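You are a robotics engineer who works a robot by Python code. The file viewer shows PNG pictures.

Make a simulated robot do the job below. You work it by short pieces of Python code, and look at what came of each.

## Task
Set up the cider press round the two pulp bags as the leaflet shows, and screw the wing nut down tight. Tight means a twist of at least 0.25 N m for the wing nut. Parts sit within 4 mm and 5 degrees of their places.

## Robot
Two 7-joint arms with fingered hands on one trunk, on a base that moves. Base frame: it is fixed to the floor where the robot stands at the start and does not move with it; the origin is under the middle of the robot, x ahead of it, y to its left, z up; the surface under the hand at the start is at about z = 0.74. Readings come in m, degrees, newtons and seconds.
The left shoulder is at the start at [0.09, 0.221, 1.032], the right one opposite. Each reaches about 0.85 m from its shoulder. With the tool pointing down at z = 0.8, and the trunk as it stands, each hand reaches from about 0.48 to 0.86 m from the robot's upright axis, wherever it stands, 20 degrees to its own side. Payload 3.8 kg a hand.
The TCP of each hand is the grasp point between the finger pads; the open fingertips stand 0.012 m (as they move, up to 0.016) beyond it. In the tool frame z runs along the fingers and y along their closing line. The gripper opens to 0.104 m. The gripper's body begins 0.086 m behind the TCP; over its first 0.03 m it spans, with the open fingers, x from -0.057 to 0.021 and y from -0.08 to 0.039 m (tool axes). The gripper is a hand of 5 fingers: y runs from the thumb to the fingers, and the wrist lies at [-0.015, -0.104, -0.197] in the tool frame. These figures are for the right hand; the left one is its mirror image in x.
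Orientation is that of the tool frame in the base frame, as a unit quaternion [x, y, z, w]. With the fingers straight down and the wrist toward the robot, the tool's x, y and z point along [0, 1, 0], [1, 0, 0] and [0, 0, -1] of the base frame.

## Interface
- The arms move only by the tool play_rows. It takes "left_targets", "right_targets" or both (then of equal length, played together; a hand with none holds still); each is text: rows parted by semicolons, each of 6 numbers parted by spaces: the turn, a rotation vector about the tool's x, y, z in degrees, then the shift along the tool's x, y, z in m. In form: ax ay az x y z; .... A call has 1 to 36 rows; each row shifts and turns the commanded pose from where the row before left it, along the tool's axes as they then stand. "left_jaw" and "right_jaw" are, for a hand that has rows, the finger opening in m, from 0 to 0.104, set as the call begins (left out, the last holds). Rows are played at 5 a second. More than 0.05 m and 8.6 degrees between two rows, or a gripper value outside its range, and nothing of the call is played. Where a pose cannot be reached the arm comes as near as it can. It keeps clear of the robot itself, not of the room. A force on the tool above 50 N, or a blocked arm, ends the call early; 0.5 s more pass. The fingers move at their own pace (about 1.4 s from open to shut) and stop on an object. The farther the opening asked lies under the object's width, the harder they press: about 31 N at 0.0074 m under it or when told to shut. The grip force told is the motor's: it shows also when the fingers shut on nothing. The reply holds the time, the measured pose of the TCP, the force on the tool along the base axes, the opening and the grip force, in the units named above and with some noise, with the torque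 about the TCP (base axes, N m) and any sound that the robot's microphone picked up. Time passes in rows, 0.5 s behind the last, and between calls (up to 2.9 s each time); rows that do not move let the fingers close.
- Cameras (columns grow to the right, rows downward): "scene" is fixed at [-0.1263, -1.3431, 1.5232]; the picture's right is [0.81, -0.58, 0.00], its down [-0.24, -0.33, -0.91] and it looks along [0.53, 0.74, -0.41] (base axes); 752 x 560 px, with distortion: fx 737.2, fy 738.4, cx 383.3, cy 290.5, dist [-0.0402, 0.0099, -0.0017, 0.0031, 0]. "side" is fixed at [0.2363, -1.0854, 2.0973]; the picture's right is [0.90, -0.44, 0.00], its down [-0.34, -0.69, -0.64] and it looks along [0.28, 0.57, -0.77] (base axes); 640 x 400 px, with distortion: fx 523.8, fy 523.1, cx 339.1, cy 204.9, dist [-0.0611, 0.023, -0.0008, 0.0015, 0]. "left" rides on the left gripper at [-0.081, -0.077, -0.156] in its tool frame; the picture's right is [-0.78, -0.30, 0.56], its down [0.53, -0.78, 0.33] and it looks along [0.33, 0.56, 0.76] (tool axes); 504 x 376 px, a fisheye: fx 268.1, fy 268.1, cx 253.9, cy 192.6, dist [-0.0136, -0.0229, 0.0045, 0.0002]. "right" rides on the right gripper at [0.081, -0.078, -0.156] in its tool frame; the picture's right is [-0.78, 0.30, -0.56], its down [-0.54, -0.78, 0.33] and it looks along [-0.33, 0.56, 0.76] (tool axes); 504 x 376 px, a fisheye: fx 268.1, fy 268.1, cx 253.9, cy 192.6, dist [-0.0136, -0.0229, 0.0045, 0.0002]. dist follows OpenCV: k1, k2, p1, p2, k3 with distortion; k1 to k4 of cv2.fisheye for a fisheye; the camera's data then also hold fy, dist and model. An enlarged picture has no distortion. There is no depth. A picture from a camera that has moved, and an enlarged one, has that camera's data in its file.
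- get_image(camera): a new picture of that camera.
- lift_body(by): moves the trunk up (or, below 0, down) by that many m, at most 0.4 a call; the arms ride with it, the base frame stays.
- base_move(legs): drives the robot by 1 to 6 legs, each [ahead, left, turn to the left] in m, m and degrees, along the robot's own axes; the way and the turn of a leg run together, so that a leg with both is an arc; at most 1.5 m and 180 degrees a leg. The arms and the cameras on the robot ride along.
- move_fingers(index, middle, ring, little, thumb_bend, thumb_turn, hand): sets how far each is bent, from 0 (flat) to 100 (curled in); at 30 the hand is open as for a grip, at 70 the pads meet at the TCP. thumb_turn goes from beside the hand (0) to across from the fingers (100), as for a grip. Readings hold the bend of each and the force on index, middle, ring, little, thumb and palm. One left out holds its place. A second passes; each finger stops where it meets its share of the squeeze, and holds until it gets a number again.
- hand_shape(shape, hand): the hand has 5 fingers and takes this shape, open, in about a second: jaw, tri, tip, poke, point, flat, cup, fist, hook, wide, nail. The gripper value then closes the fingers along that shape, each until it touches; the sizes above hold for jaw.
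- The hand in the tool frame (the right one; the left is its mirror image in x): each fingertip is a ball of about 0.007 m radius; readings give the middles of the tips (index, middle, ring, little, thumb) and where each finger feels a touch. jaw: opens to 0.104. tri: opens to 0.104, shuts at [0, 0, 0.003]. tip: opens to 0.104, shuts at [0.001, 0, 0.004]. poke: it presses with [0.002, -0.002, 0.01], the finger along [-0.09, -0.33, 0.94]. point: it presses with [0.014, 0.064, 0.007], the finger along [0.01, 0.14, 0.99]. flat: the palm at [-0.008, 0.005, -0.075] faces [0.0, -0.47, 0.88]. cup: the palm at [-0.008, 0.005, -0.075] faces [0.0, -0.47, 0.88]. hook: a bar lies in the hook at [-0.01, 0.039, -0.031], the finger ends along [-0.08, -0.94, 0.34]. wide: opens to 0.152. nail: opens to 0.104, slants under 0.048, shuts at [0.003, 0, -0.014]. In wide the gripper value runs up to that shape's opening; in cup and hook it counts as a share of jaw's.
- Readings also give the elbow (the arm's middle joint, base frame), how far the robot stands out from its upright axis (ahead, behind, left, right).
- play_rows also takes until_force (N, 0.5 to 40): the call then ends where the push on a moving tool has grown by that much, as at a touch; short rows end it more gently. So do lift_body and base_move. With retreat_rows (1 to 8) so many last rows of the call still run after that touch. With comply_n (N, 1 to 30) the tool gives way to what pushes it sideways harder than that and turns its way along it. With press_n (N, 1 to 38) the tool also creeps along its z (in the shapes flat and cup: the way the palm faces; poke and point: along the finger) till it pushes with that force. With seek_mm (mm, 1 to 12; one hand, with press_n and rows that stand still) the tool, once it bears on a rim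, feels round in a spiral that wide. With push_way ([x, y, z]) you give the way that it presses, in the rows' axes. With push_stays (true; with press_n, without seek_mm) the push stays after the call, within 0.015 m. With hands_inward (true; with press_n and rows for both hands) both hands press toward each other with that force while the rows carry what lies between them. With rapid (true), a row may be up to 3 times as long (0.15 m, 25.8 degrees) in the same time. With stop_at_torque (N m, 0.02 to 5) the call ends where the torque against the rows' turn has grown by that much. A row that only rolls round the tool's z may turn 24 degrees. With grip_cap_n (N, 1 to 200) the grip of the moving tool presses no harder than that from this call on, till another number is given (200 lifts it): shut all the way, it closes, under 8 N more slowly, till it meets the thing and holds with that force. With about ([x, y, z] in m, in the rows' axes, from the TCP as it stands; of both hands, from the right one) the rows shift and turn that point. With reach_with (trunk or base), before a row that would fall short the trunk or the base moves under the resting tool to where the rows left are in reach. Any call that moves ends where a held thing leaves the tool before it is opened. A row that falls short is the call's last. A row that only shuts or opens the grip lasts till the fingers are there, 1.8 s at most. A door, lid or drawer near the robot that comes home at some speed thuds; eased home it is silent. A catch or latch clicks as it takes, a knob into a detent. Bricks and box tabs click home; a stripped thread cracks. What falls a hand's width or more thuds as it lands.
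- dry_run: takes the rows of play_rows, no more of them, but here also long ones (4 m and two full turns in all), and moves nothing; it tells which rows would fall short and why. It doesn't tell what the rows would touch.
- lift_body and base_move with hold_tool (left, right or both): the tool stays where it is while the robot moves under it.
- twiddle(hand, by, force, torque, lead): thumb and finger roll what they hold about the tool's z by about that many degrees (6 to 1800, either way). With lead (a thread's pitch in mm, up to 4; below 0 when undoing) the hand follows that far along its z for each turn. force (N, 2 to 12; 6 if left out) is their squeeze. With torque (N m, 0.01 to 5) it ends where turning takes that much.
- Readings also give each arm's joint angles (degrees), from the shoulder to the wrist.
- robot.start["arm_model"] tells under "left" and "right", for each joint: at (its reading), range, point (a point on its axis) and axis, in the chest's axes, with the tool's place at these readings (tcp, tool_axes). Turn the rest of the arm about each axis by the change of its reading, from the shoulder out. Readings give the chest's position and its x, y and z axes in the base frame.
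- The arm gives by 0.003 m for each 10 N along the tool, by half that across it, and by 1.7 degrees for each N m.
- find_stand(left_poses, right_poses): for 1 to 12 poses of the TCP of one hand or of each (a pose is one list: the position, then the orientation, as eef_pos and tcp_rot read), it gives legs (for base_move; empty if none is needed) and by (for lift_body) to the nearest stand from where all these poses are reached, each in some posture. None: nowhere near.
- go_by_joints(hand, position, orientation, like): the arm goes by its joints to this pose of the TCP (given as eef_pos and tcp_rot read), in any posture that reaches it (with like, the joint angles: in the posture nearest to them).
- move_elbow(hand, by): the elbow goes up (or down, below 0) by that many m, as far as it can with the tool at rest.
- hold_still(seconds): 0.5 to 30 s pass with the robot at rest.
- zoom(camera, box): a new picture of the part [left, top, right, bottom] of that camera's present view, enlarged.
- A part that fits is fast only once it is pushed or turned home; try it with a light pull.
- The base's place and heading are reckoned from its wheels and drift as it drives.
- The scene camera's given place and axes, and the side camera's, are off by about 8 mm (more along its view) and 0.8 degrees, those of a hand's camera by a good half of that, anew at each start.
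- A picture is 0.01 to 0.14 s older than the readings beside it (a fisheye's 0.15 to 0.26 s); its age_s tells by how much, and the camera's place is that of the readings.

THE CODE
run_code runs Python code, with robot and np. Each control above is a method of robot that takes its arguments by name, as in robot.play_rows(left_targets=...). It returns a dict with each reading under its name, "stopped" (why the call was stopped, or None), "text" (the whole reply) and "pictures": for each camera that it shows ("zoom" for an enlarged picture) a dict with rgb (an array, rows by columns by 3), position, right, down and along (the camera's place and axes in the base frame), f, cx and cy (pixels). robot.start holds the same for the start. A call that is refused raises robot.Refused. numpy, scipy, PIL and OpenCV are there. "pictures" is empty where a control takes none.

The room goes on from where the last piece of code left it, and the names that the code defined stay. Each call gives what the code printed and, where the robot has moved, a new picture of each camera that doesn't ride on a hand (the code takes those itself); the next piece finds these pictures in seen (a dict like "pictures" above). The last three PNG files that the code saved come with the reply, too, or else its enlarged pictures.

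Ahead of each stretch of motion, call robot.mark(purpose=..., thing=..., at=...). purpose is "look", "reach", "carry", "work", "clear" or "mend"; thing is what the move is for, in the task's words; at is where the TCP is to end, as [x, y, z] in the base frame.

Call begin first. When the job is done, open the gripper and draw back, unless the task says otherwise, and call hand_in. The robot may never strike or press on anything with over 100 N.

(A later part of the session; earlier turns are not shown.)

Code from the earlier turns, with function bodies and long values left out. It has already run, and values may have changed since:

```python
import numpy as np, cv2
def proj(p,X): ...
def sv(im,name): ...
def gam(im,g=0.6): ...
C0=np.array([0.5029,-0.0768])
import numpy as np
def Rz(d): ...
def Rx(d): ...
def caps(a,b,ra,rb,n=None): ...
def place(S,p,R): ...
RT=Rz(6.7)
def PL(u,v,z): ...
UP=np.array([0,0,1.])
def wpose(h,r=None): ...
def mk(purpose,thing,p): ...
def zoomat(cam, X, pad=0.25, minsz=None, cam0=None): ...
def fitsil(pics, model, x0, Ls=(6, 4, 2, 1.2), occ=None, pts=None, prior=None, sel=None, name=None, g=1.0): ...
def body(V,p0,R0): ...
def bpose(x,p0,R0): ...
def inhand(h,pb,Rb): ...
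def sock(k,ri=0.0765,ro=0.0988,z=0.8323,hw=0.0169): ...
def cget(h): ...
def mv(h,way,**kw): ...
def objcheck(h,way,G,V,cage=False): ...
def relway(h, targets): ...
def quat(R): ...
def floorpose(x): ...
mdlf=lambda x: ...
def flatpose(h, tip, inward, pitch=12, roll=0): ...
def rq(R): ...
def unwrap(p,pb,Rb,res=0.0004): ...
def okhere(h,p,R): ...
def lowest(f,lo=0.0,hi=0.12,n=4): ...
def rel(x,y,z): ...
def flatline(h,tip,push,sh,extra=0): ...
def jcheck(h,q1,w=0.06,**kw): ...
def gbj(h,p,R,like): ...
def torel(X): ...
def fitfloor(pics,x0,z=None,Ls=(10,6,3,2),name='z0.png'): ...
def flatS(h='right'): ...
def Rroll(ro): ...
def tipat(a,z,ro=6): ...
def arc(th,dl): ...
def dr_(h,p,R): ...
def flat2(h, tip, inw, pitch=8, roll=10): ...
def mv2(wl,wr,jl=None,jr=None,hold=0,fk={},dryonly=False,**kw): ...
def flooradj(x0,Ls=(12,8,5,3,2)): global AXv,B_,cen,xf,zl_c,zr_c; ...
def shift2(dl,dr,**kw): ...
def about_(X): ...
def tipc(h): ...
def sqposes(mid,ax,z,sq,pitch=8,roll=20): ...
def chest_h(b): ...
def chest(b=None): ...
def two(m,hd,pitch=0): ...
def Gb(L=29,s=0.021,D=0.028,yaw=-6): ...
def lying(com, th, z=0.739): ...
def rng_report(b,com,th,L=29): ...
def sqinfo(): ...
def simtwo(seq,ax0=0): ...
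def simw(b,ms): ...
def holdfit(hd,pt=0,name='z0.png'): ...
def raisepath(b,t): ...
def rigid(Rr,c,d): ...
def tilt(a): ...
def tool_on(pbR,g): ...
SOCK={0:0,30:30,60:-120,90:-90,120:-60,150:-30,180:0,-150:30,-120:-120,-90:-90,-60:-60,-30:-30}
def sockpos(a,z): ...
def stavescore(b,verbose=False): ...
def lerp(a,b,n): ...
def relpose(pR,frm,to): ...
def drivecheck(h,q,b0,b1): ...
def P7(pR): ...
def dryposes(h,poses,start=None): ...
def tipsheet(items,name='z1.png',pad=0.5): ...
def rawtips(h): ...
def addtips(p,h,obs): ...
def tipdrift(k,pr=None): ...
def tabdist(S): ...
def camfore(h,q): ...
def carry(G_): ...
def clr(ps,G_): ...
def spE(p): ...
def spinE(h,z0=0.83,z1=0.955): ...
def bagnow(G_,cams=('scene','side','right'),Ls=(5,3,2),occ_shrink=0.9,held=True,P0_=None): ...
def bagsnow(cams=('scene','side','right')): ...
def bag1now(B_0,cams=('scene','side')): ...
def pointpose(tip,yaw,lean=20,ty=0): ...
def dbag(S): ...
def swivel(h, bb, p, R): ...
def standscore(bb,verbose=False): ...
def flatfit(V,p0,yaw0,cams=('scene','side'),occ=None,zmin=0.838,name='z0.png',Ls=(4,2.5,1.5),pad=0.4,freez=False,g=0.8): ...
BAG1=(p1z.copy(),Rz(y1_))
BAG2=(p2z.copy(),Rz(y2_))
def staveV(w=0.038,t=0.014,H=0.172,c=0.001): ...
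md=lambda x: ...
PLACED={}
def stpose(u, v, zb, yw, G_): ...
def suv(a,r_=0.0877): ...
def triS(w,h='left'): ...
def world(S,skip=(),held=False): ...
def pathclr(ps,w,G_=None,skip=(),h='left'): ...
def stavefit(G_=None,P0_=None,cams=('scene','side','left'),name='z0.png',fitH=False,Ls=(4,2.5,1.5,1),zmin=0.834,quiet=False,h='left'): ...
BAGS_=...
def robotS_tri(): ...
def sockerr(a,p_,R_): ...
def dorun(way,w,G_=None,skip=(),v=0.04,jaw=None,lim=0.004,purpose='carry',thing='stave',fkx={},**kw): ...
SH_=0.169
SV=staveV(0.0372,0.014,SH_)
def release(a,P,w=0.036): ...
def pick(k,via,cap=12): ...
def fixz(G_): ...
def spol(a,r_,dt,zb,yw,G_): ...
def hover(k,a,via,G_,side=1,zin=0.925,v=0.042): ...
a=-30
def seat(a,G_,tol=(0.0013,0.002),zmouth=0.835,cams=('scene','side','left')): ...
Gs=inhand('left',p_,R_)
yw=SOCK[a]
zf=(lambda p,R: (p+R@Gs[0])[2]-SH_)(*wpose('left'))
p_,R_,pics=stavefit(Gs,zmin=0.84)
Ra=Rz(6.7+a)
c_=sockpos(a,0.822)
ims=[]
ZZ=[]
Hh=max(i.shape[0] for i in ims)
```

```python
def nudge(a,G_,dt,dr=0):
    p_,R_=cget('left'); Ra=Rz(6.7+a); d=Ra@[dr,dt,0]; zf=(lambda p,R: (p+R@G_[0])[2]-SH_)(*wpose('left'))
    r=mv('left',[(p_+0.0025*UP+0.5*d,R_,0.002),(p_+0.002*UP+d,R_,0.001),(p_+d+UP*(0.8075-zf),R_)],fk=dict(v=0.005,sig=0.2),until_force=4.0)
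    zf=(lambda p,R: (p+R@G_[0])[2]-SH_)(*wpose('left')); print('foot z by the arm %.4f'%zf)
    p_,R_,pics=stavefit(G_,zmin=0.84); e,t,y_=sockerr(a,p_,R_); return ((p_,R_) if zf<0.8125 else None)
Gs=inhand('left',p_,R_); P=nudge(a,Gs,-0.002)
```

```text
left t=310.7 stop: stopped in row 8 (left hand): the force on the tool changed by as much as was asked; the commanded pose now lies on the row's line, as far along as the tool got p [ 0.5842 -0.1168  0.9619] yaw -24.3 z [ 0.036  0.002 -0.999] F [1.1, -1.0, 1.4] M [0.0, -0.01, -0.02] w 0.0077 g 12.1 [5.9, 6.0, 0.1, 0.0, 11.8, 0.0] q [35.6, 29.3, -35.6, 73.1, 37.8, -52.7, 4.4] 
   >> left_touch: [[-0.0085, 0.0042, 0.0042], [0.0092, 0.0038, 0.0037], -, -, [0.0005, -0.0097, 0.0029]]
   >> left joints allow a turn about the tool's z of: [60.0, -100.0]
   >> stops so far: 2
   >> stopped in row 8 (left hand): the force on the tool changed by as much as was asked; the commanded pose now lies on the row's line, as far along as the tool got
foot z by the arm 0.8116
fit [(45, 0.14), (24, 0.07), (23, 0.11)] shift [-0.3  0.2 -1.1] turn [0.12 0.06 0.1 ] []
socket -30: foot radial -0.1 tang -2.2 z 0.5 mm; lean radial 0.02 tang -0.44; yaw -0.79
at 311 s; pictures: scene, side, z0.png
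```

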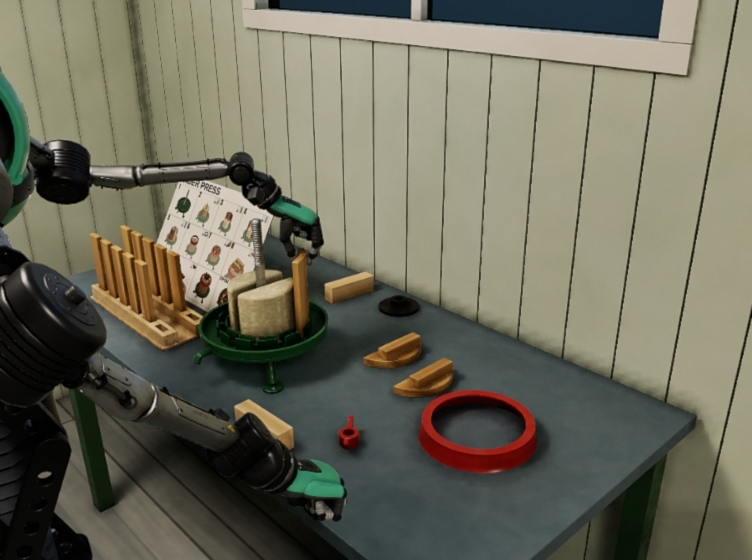

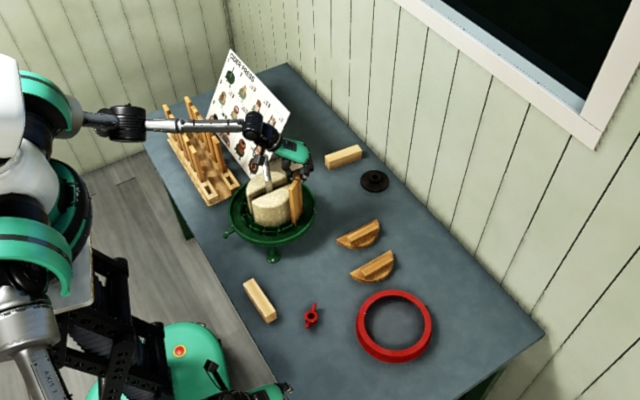

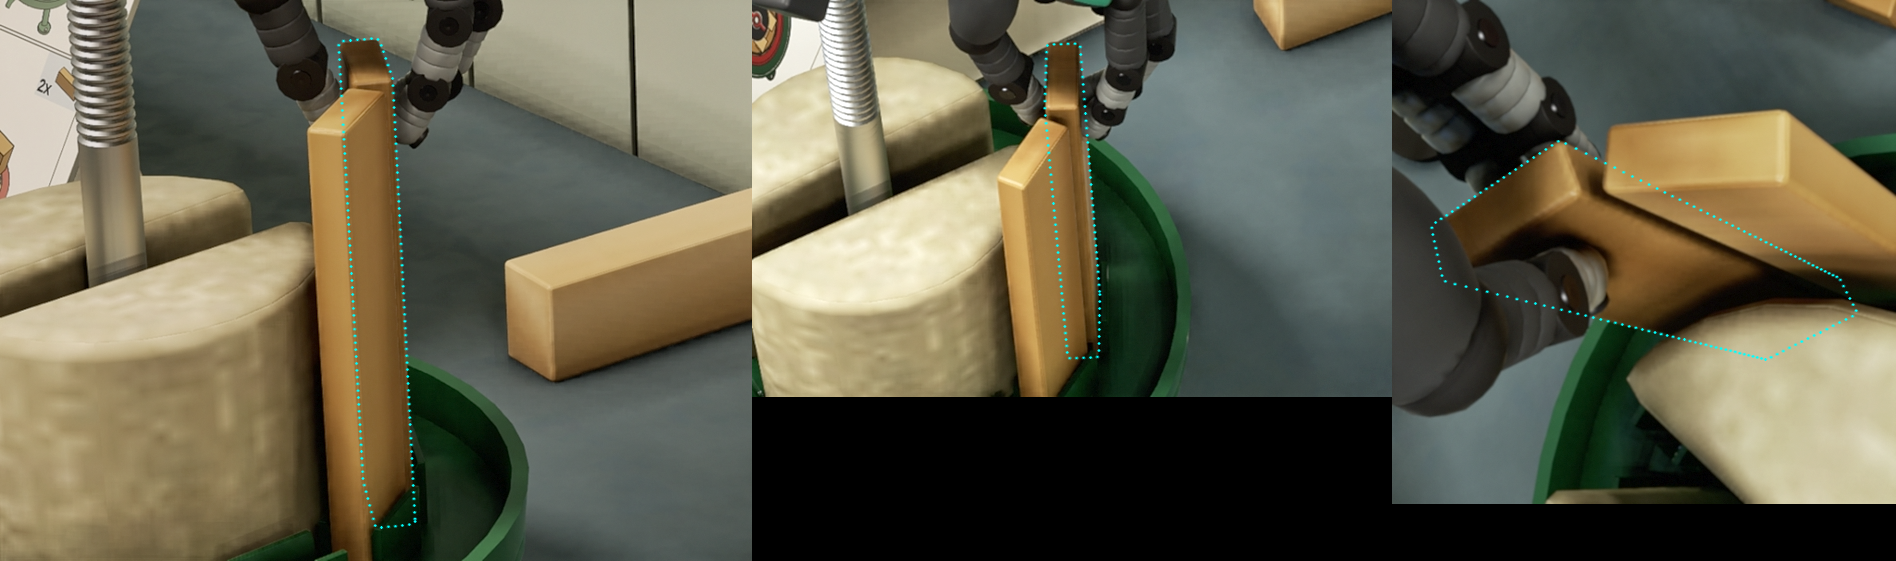

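```python
if release(a,P):
    k='F1'; Gs=pick(k,[((0.085,0.02,1.045),0.3),((0.01,0.16,1.03),0.7)]); Gs=fixz(Gs)
def dividers(cams=('left','side','scene'),angs=range(15,360,30),z=0.822,rot=0,name='z0.png'):
    rows=[]
    for c in cams:
        X=np.array([PL(*suv(a_,0.1),z) for a_ in range(0,360,10)]); p=zoomat(c,X,pad=0.05); g_=np.arange(-0.11,0.11,0.0003)
        U,V=np.meshgrid(g_,-g_); Pw=np.c_[U.ravel(),V.ravel(),np.zeros(U.size)]@RT.T+np.r_[C0,z]; uv=proj(p,Pw).astype(np.float32).reshape(*U.shape,2)
        im=np.ascontiguousarray(gam(cv2.remap(p['rgb'],uv[...,0],uv[...,1],cv2.INTER_CUBIC),0.5))
        for a_ in angs:
            for r__ in (0.074,0.078,0.099,0.103):
                u_,v_=suv(a_+rot,r__); cv2.circle(im,(int(round((u_+0.11)/0.0003)),int(round((0.11-v_)/0.0003))),1,(255,0,255),-1)
        rows.append(im)
    sv(np.hstack(rows)[:, :2000],name)
dividers(('left','side'))
```

```text
released, force 0.1 w 0.0349
14 {'h-spindle': 0.026, 'h-rack': 0.022, 'h-staves': 0.009} 
left t=315.6 stop: None p [0.4214 0.1941 0.9014] yaw 6.8 z [-0.004  0.    -1.   ] F [-0.6, 0.4, -0.3] M [0.03, 0.01, -0.02] w 0.0365 g 0.0 [0.0, 0.0, 0.1, 0.0, 0.0, 0.0] q [-20.2, 60.4, -0.8, 92.5, 41.9, -36.0, 28.3] 
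   >> left joints allow a turn about the tool's z of: [10.0, -170.0]
   >> stops so far: 2
off [ 1.2 -0.3  0.4]
0.0086 [5.7, 6.0, 0.1, 0.0, 11.6, 0.1]
fit [(95, 0.15), (57, 0.48), (69, 0.17)] shift [-2.  -0.6  2.3] turn [-0.42 -0.09  0.24] []
at 317 s; pictures: scene, side, z1.png, z0.png
```

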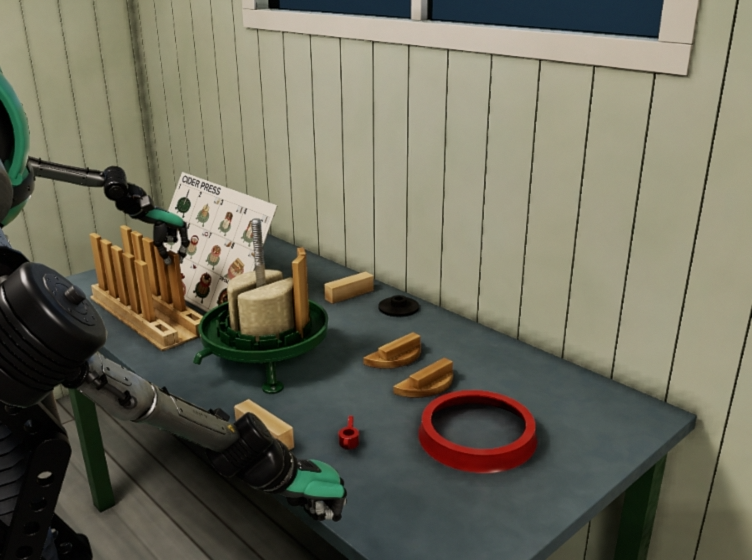

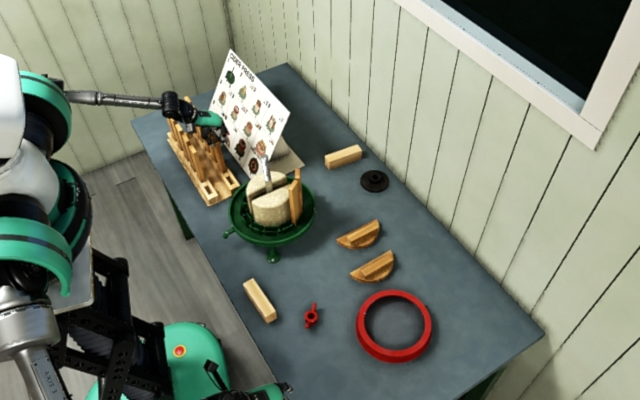

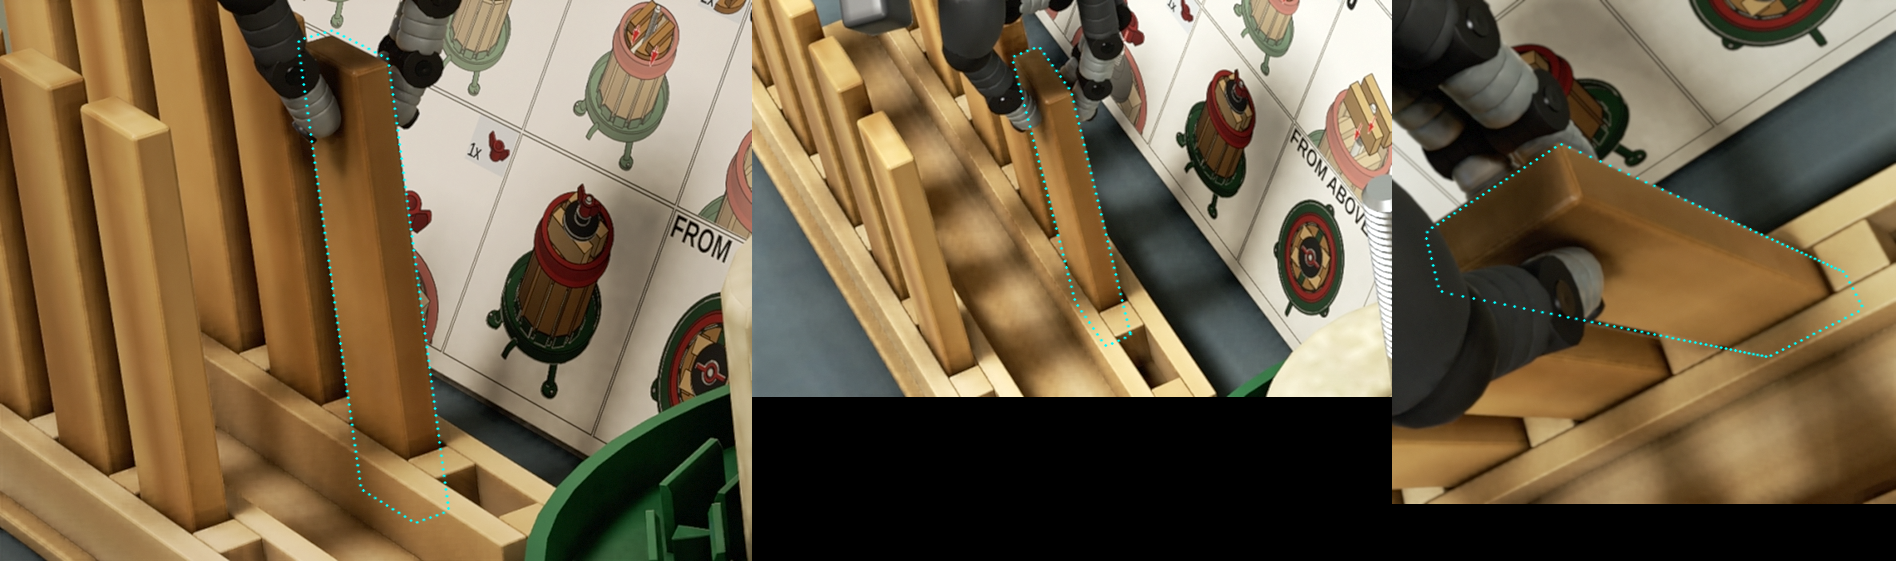

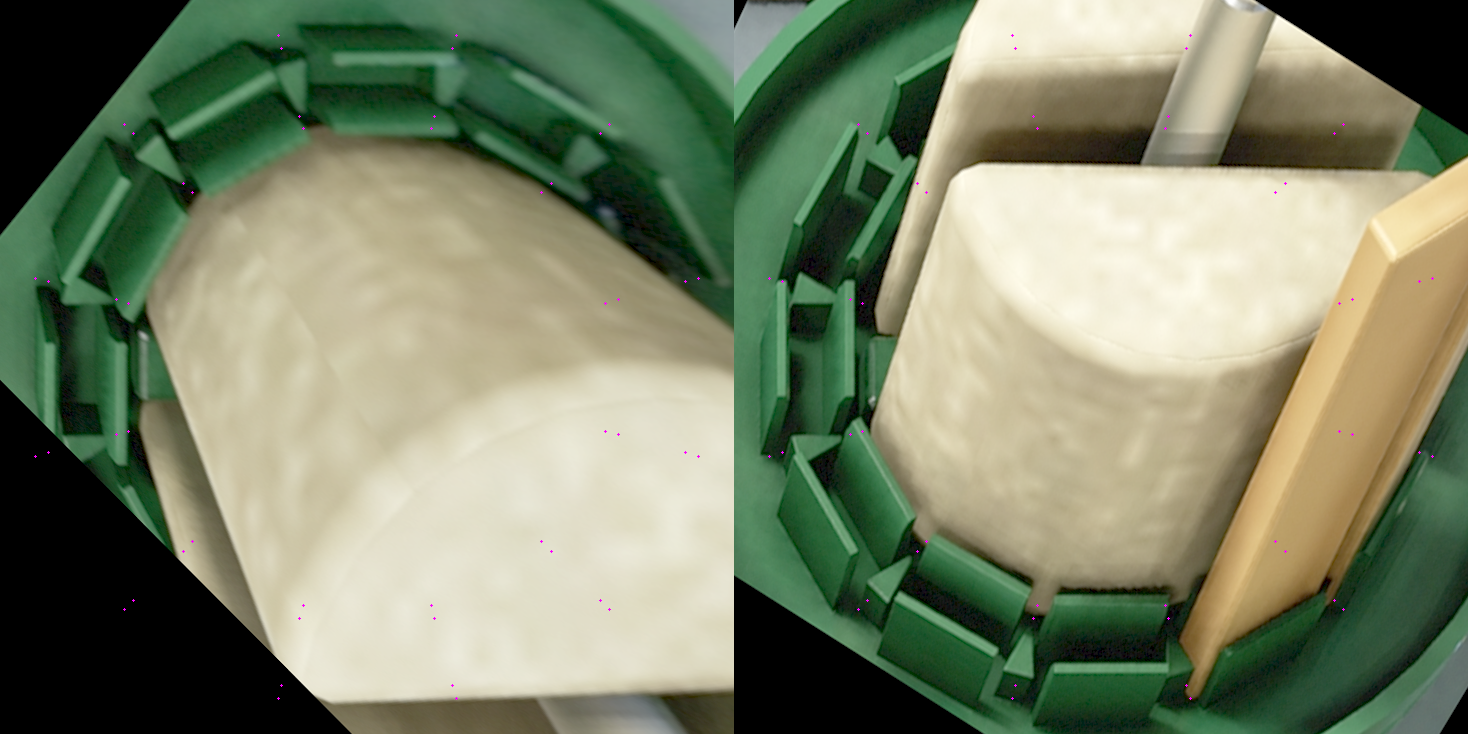

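```python
def expect(G_,tilt=2.0):
    # in the pinch the foot settles toward the thumb by about 2 degrees
    cur=np.degrees(G_[1][1,2]); Rr=Rx(tilt-cur); return Rr@G_[0],Rr@G_[1]
print(np.degrees(Gs[1][1,2]),np.degrees(expect(Gs)[1][1,2]))
a=0; Gs=hover(k,a,[(-0.035,0.24,0.88,0.1),(0.03,0.13,0.94,0.4)],expect(Gs))
def footview(a,name='z1.png',cams=('left',),P=None,sc=1.7):
    ims=[]
    for c in cams:
        X=np.array([sockpos(a,0.825)+Rz(6.7+a)@d_ for d_ in ([0.02,0.03,0.015],[-0.02,-0.03,-0.015],[0.02,-0.03,0],[-0.02,0.03,0])]); p=zoomat(c,X,pad=0.1); im=cv2.resize(np.ascontiguousarray(gam(p['rgb'],0.45)),None,fx=sc,fy=sc,interpolation=cv2.INTER_CUBIC)
        def dots(Xs,col):
            for u in proj(p,Xs): cv2.circle(im,(int(round((u[0]+0.5)*sc-0.5)),int(round((u[1]+0.5)*sc-0.5))),1,col,-1)
        dots(np.array([sockpos(a,0.822)+Rz(6.7+a)@[x_,s_*0.01965,0] for s_ in (-1,1) for x_ in np.arange(-0.008,0.0081,0.002)]),(255,0,255)); dots(sock(a//30)[:,:3],(0,255,255))
        if P is not None: dots(np.array([P[0]+P[1]@[x_,y_,-SH_] for x_ in (-0.007,0.007) for y_ in np.linspace(-0.0186,0.0186,9)]),(255,255,0))
        ims.append(im)
    Hh=max(i.shape[0] for i in ims); sv(np.hstack([cv2.copyMakeBorder(i,0,Hh-i.shape[0],0,0,0) for i in ims]),name)
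if Gs is not None: p_,R_=wpose('left'); footview(a,P=(p_+R_@Gs[0],R_@Gs[1]))
```

```text
-0.2456475986577319 1.9995177776448858
15 {'h-rack': 0.026, 'h-staves': 0.023, 's-base': 0.008, 's-bag0': 0.01, 's-bag1': 0.008, 's-rack': 0.023, 's-staves': 0.01} 
left t=320.7 stop: None p [ 0.5933 -0.0629  0.9917] yaw 6.6 z [ 0.034  0.009 -0.999] F [-0.3, -0.1, 0.1] M [-0.01, 0.0, -0.01] w 0.0087 g 11.8 [5.7, 6.1, 0.1, 0.0, 11.8, 0.0] q [35.8, 31.5, -35.4, 79.1, 18.3, -65.0, 41.4] 
   >> left_touch: [[-0.0076, 0.0062, 0.0043], [0.0073, 0.0051, 0.0046], -, -, [-0.0004, -0.0078, 0.003]]
   >> left joints allow a turn about the tool's z of: [90.0, -80.0]
   >> stops so far: 2
fit [(45, 0.3), (39, 0.16), (74, 0.15)] shift [ 0.3 -2.1  2.8] turn [ 1.39 -1.65 -0.01] []
socket 0: foot radial 5.9 tang 4.3 z 31.7 mm; lean radial -1.80 tang -1.02; yaw 0.06
at 321 s; pictures: scene, side, z0.png, z1.png
```

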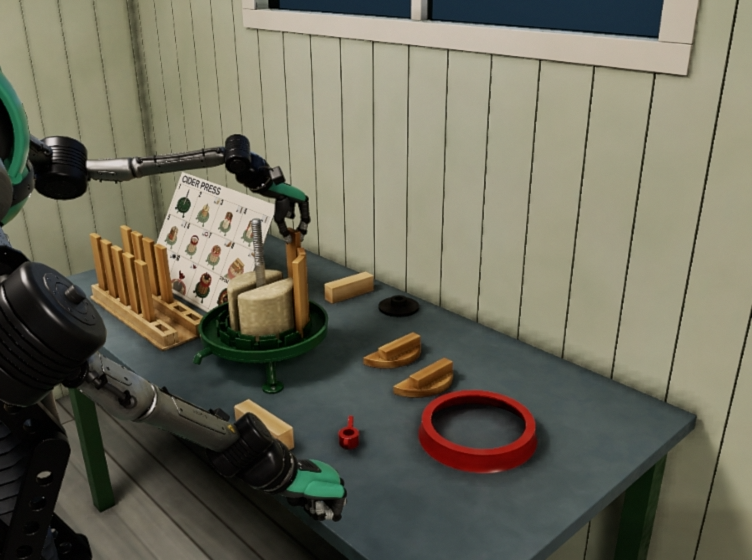

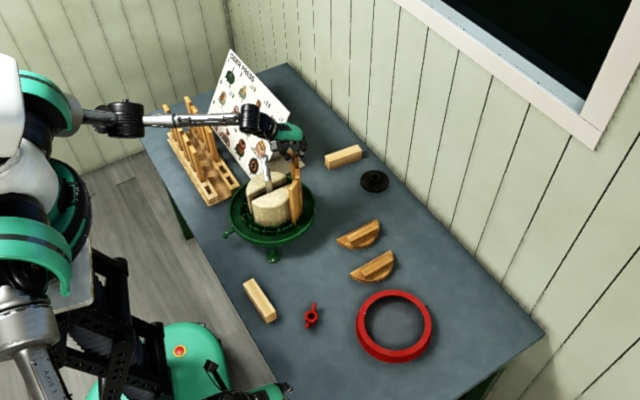

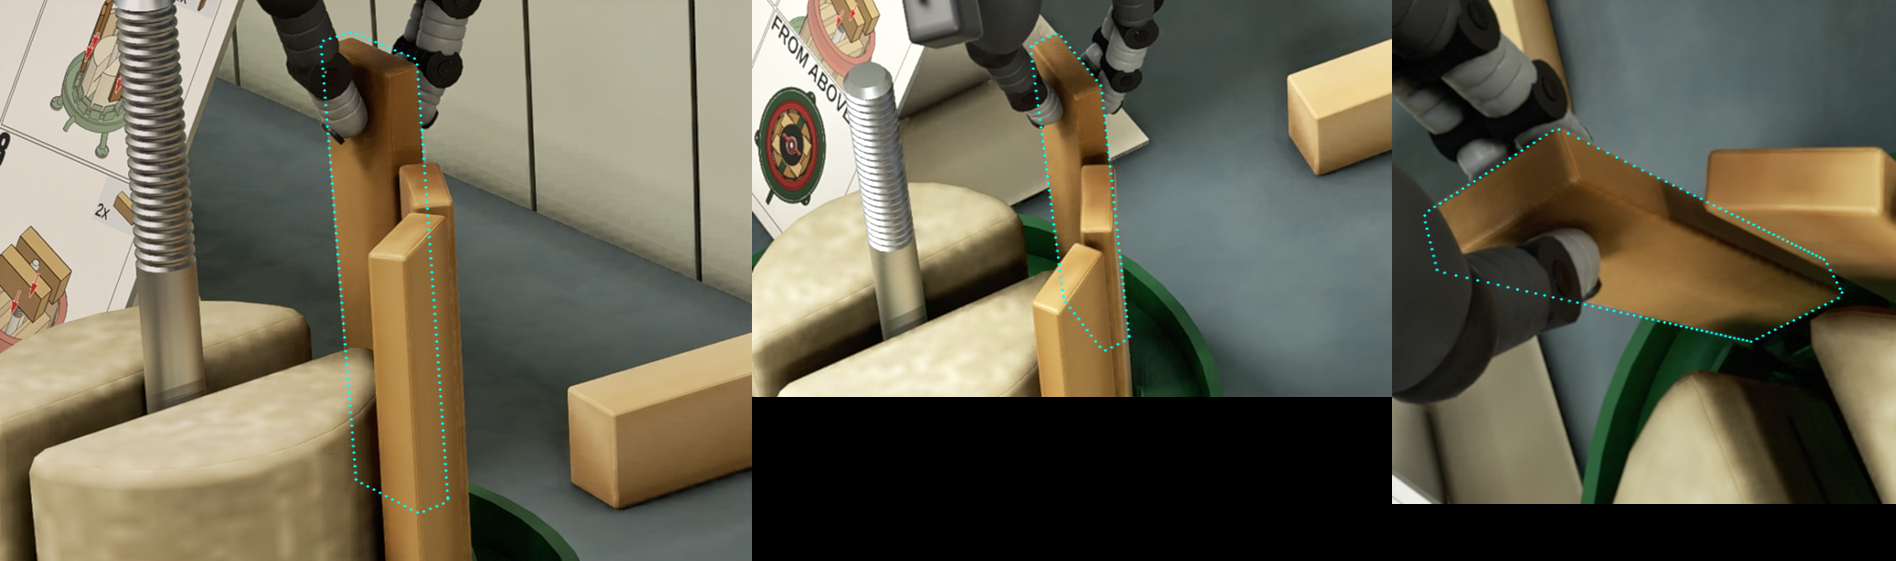

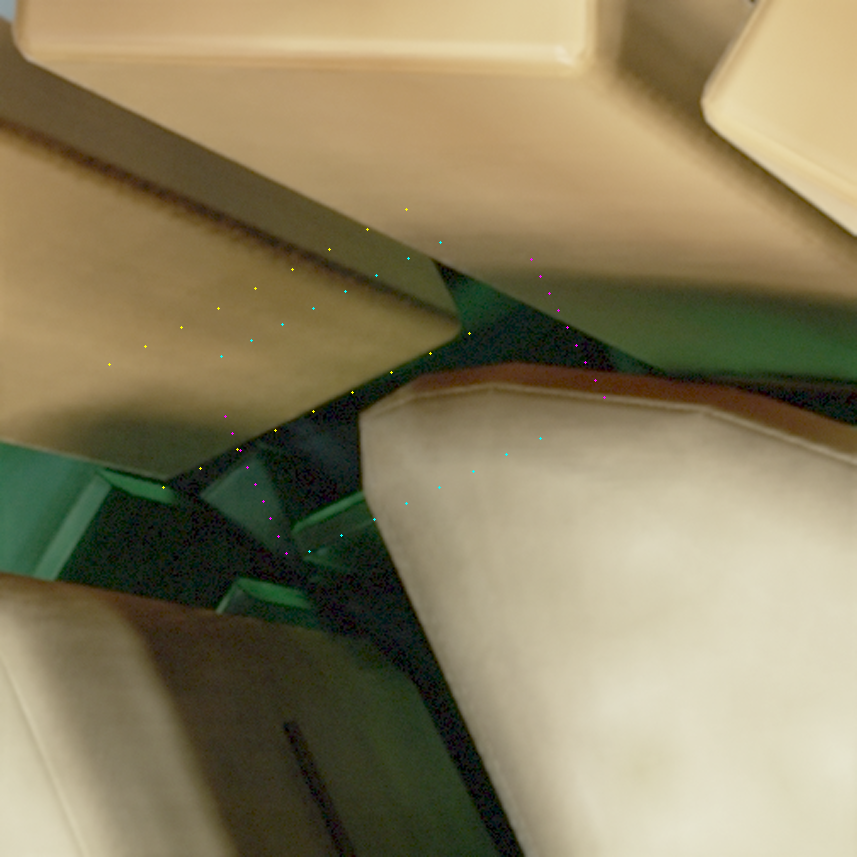

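```python
def seat(a,G_,dt=0,dr=0,zmouth=0.835,cams=('scene','side','left'),fv=('left',),go=True):
    yw=SOCK[a]; T_=lambda zb,G__: spol(a,0.0877+dr,dt,zb,yw,G__); mk('carry','stave',T_(0.81,G_)[0])
    if zmouth: r=mv('left',relway('left',[T_(zmouth,G_)]),fk=dict(v=0.006,w=3,sig=0.3),quiet=True)
    p_,R_,pics=stavefit(G_,name='z2.png',cams=cams); e,t,y_=sockerr(a,p_,R_); G_=inhand('left',p_,R_); footview(a,cams=fv,P=(p_,R_))
    if abs(e[0]-dr)>0.003 or abs(e[1]-dt)>0.004 or not go: print('NOT INSERTED'); return None,G_
    r=mv('left',relway('left',[T_(0.8315,G_)+(0.003,),T_(0.8075,G_)]),fk=dict(v=0.005,sig=0.3),until_force=4.0,quiet=True)
    zf=(lambda p,R: (p+R@G_[0])[2]-SH_)(*wpose('left')); print(r['stopped'] and r['stopped'][:20],r['left_contact_force'],'foot z by the arm %.4f'%zf)
    p_,R_,pics=stavefit(G_,zmin=0.84,cams=cams); e,t,y_=sockerr(a,p_,R_)
    return ((p_,R_) if zf<0.8135 else None),G_
P,Gs=seat(a,Gs,dt=-0.0013)
```

```text
fit [(42, 0.14), (34, 0.16), (57, 0.17)] shift [-0.4  1.5  1. ] turn [ 0.27  0.05 -0.12] []
socket 0: foot radial 0.9 tang 0.9 z 28.8 mm; lean radial -0.02 tang -0.52; yaw -0.14
stopped in row 9 (le [0.1, 0.0, 0.4] foot z by the arm 0.8136
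fit [(24, 0.13), (22, 0.19), (40, 0.62)] shift [ 0.4  0.1 -3.1] turn [0.27 0.4  0.  ] []
socket 0: foot radial -0.4 tang -0.9 z 0.6 mm; lean radial 0.38 tang -0.18; yaw -0.13
at 324 s; pictures: scene, side, z2.png, z1.png, z0.png
```

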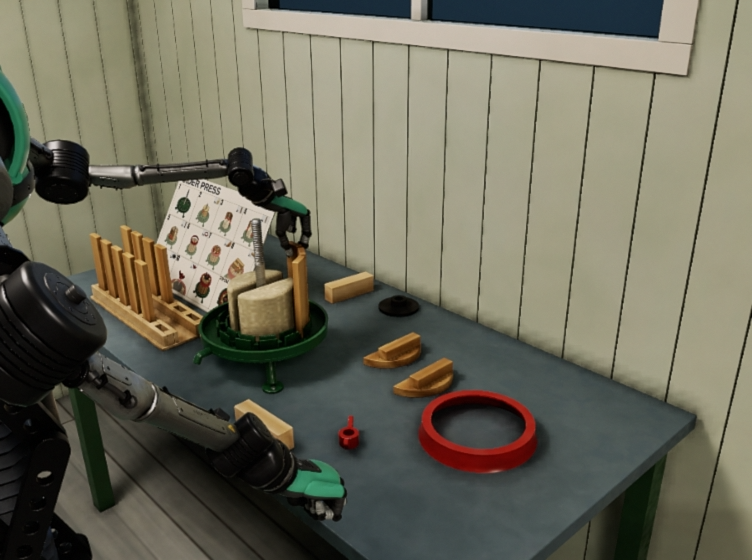

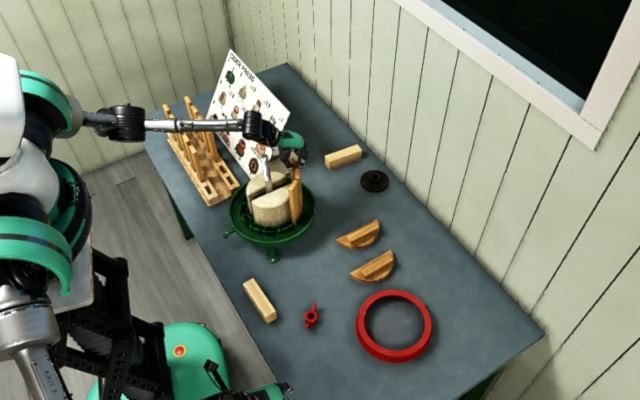

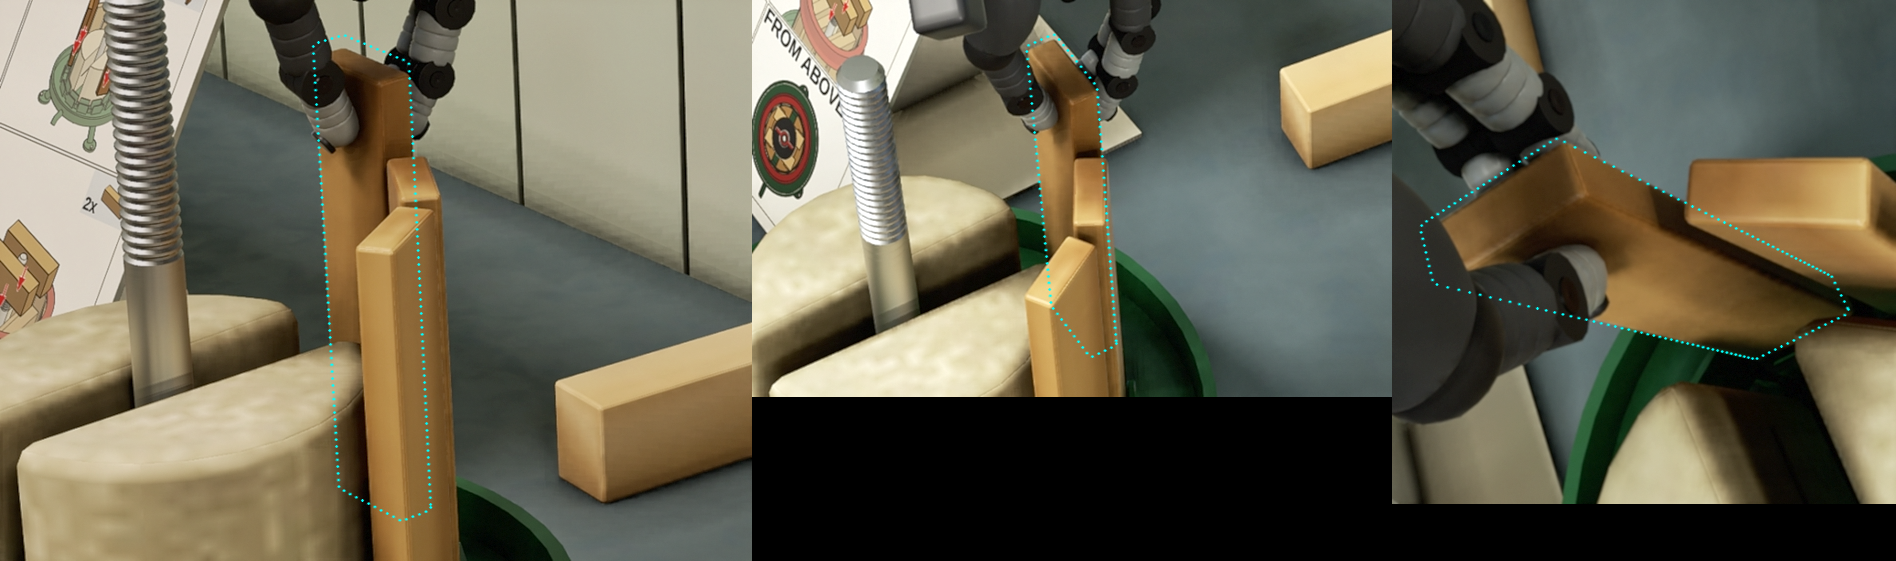

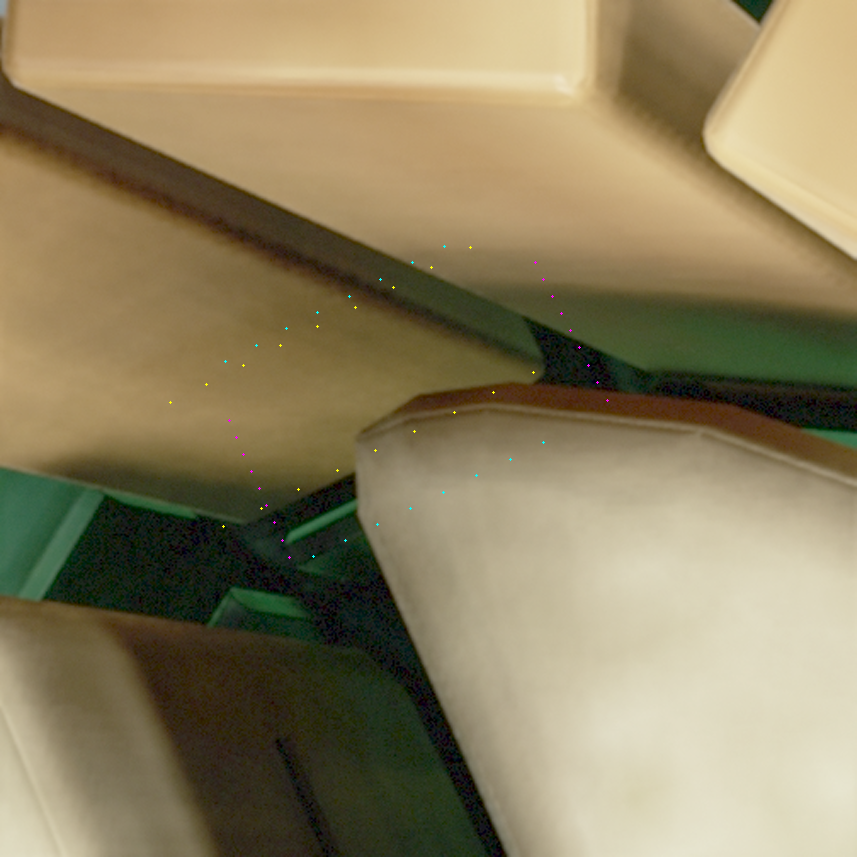

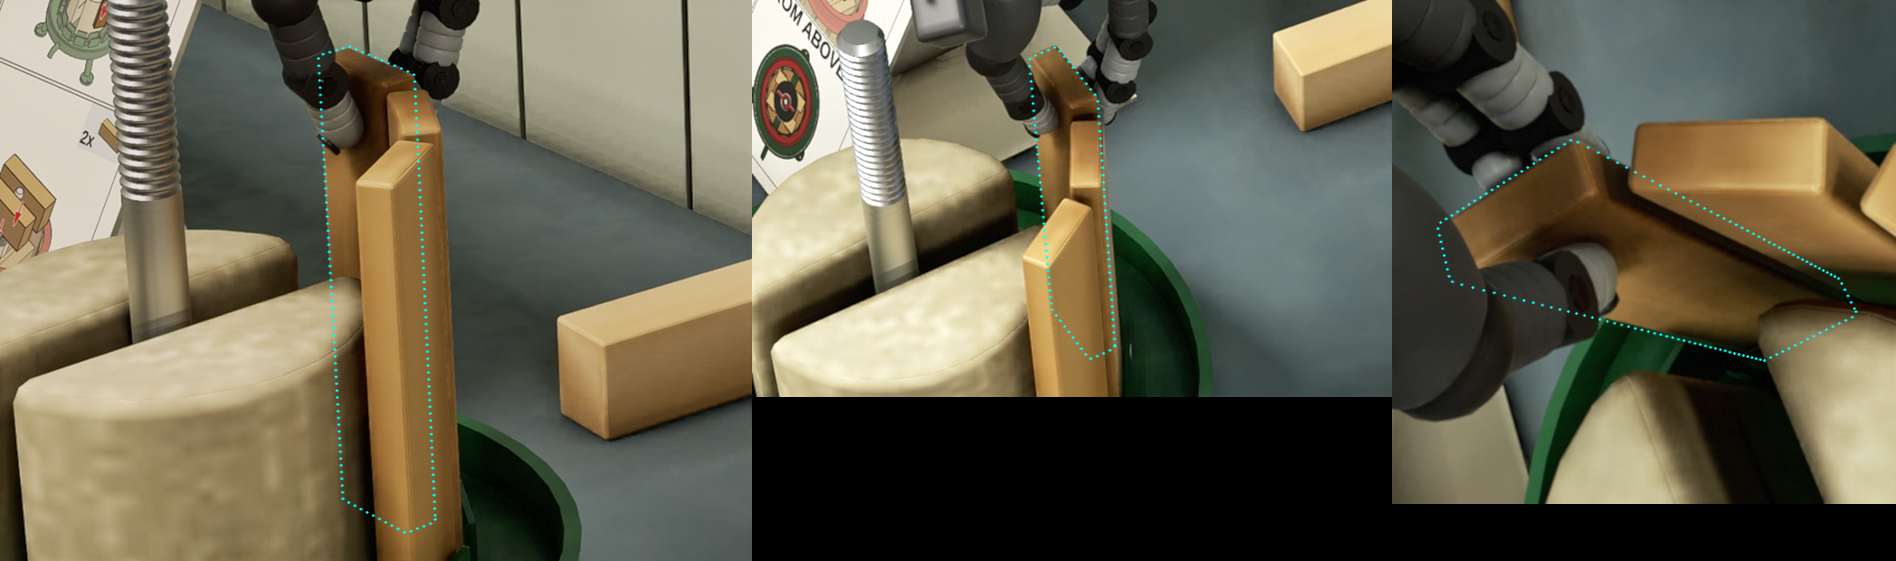

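```python
def stavefit(G_=None,P0_=None,cams=('scene','side','left'),name='z0.png',Ls=(4,2.5,1.5,1),zmin=0.834,quiet=False,h='left',zw=2500):
    if P0_ is None: p_,R_=wpose(h); P0_=(p_+R_@G_[0],R_@G_[1])
    X=SV@P0_[1].T+P0_[0]; pics=[p for p in [zoomat(c,X,pad=0.15) for c in cams] if p is not None]
    rs=robotS_tri(); rs[:,3]*=np.where(rs[:,3]<0.016,0.8,1)
    oc=[rs,caps(np.r_[C0,0.82],np.r_[C0,1.045],0.011,0.011)]+[place(BAGS_,*B__) for B__ in (BAG1,BAG2)]+[place(SVO,p_,R_) for k,(p_,R_) in PLACED.items() if np.linalg.norm(p_-P0_[0])>0.015]
    x,stat=fitsil(pics,body(SV,*P0_),np.zeros(6),Ls=Ls,occ=np.vstack(oc),name=name,g=0.8,sel=lambda p,X: X[:,2]>zmin,prior=lambda x: np.r_[x[:2]*150,x[2]*zw,x[3:5]*10,x[5]*60]); p_,R_=bpose(x,*P0_)
    if not quiet: print('fit',stat,'shift',np.round(x[:3]*1e3,1),'turn',np.round(np.degrees(x[3:6]),2))
    return p_,R_,pics
SVO=np.array([[0,y_,z_,0.0062] for y_ in (-0.013,-0.0045,0.0045,0.013) for z_ in np.arange(-0.005,-SH_,-0.007)])
p_,R_,pics=stavefit(Gs,zmin=0.84,quiet=True,zw=150); P=(p_,R_)
if release(a,P):
    k='N1'; Gs=pick(k,[((0.06,0.09,1.035),0.3),((-0.06,0.22,1.0),0.7)])
    if Gs is not None:
        a=30; Gs=hover(k,a,[(-0.10,0.225,0.87,0.15),(-0.01,0.15,0.925,0.55)],expect(fixz(Gs),1.0),zin=0.915)
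        if Gs is not None: p_,R_=wpose('left'); footview(a,P=(p_+R_@Gs[0],R_@Gs[1]))
```

```text
released, force 0.1 w 0.0334
14 {'h-spindle': 0.03, 'h-rack': 0.022, 'h-staves': 0.008} 
left t=329.1 stop: None p [0.3404 0.186  0.9013] yaw 6.5 z [-0.001 -0.002 -1.   ] F [-0.1, 0.1, 0.5] M [0.03, 0.04, 0.02] w 0.0351 g 0.0 [0.0, 0.1, 0.1, 0.0, 0.0, 0.1] q [-45.7, 54.7, 17.6, 106.6, 35.5, -33.9, 31.3] 
   >> left joints allow a turn about the tool's z of: [20.0, -230.0]
   >> stops so far: 2
off [-0.4  0.9  0.3]
0.0084 [6.4, 5.1, 0.0, 0.0, 11.6, 0.1]
fit [(99, 0.31), (58, 0.66), (75, 0.25)] shift [-3.3 -2.   0.2] turn [-0.53 -0.3   0.59]
14 {'h-rack': 0.026, 'h-staves': 0.024, 's-base': 0.008, 's-bag1': 0.007, 's-rack': 0.026, 's-staves': 0.009} 
left t=334.3 stop: None p [ 0.5731 -0.019   0.9929] yaw 35.9 z [ 0.007  0.016 -1.   ] F [0.1, -0.2, -0.8] M [0.0, 0.0, 0.01] w 0.0084 g 11.6 [6.0, 5.4, 0.1, 0.1, 11.5, 0.1] q [35.5, 31.1, -35.2, 80.4, 7.8, -81.9, 67.7] 
   >> left_touch: [[-0.0077, 0.005, 0.0033], [0.009, 0.0053, 0.0034], -, -, [0.0006, -0.0092, 0.004]]
   >> left joints allow a turn about the tool's z of: [120.0, -70.0]
   >> stops so far: 2
fit [(71, 0.13), (55, 0.2), (75, 0.48)] shift [-1.2  2.7 -0.1] turn [2.88 0.08 0.28]
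socket 30: foot radial 5.4 tang 12.1 z 29.8 mm; lean radial -1.55 tang -2.54; yaw 0.29
at 334 s; pictures: scene, side, z0.png, z1.png
```

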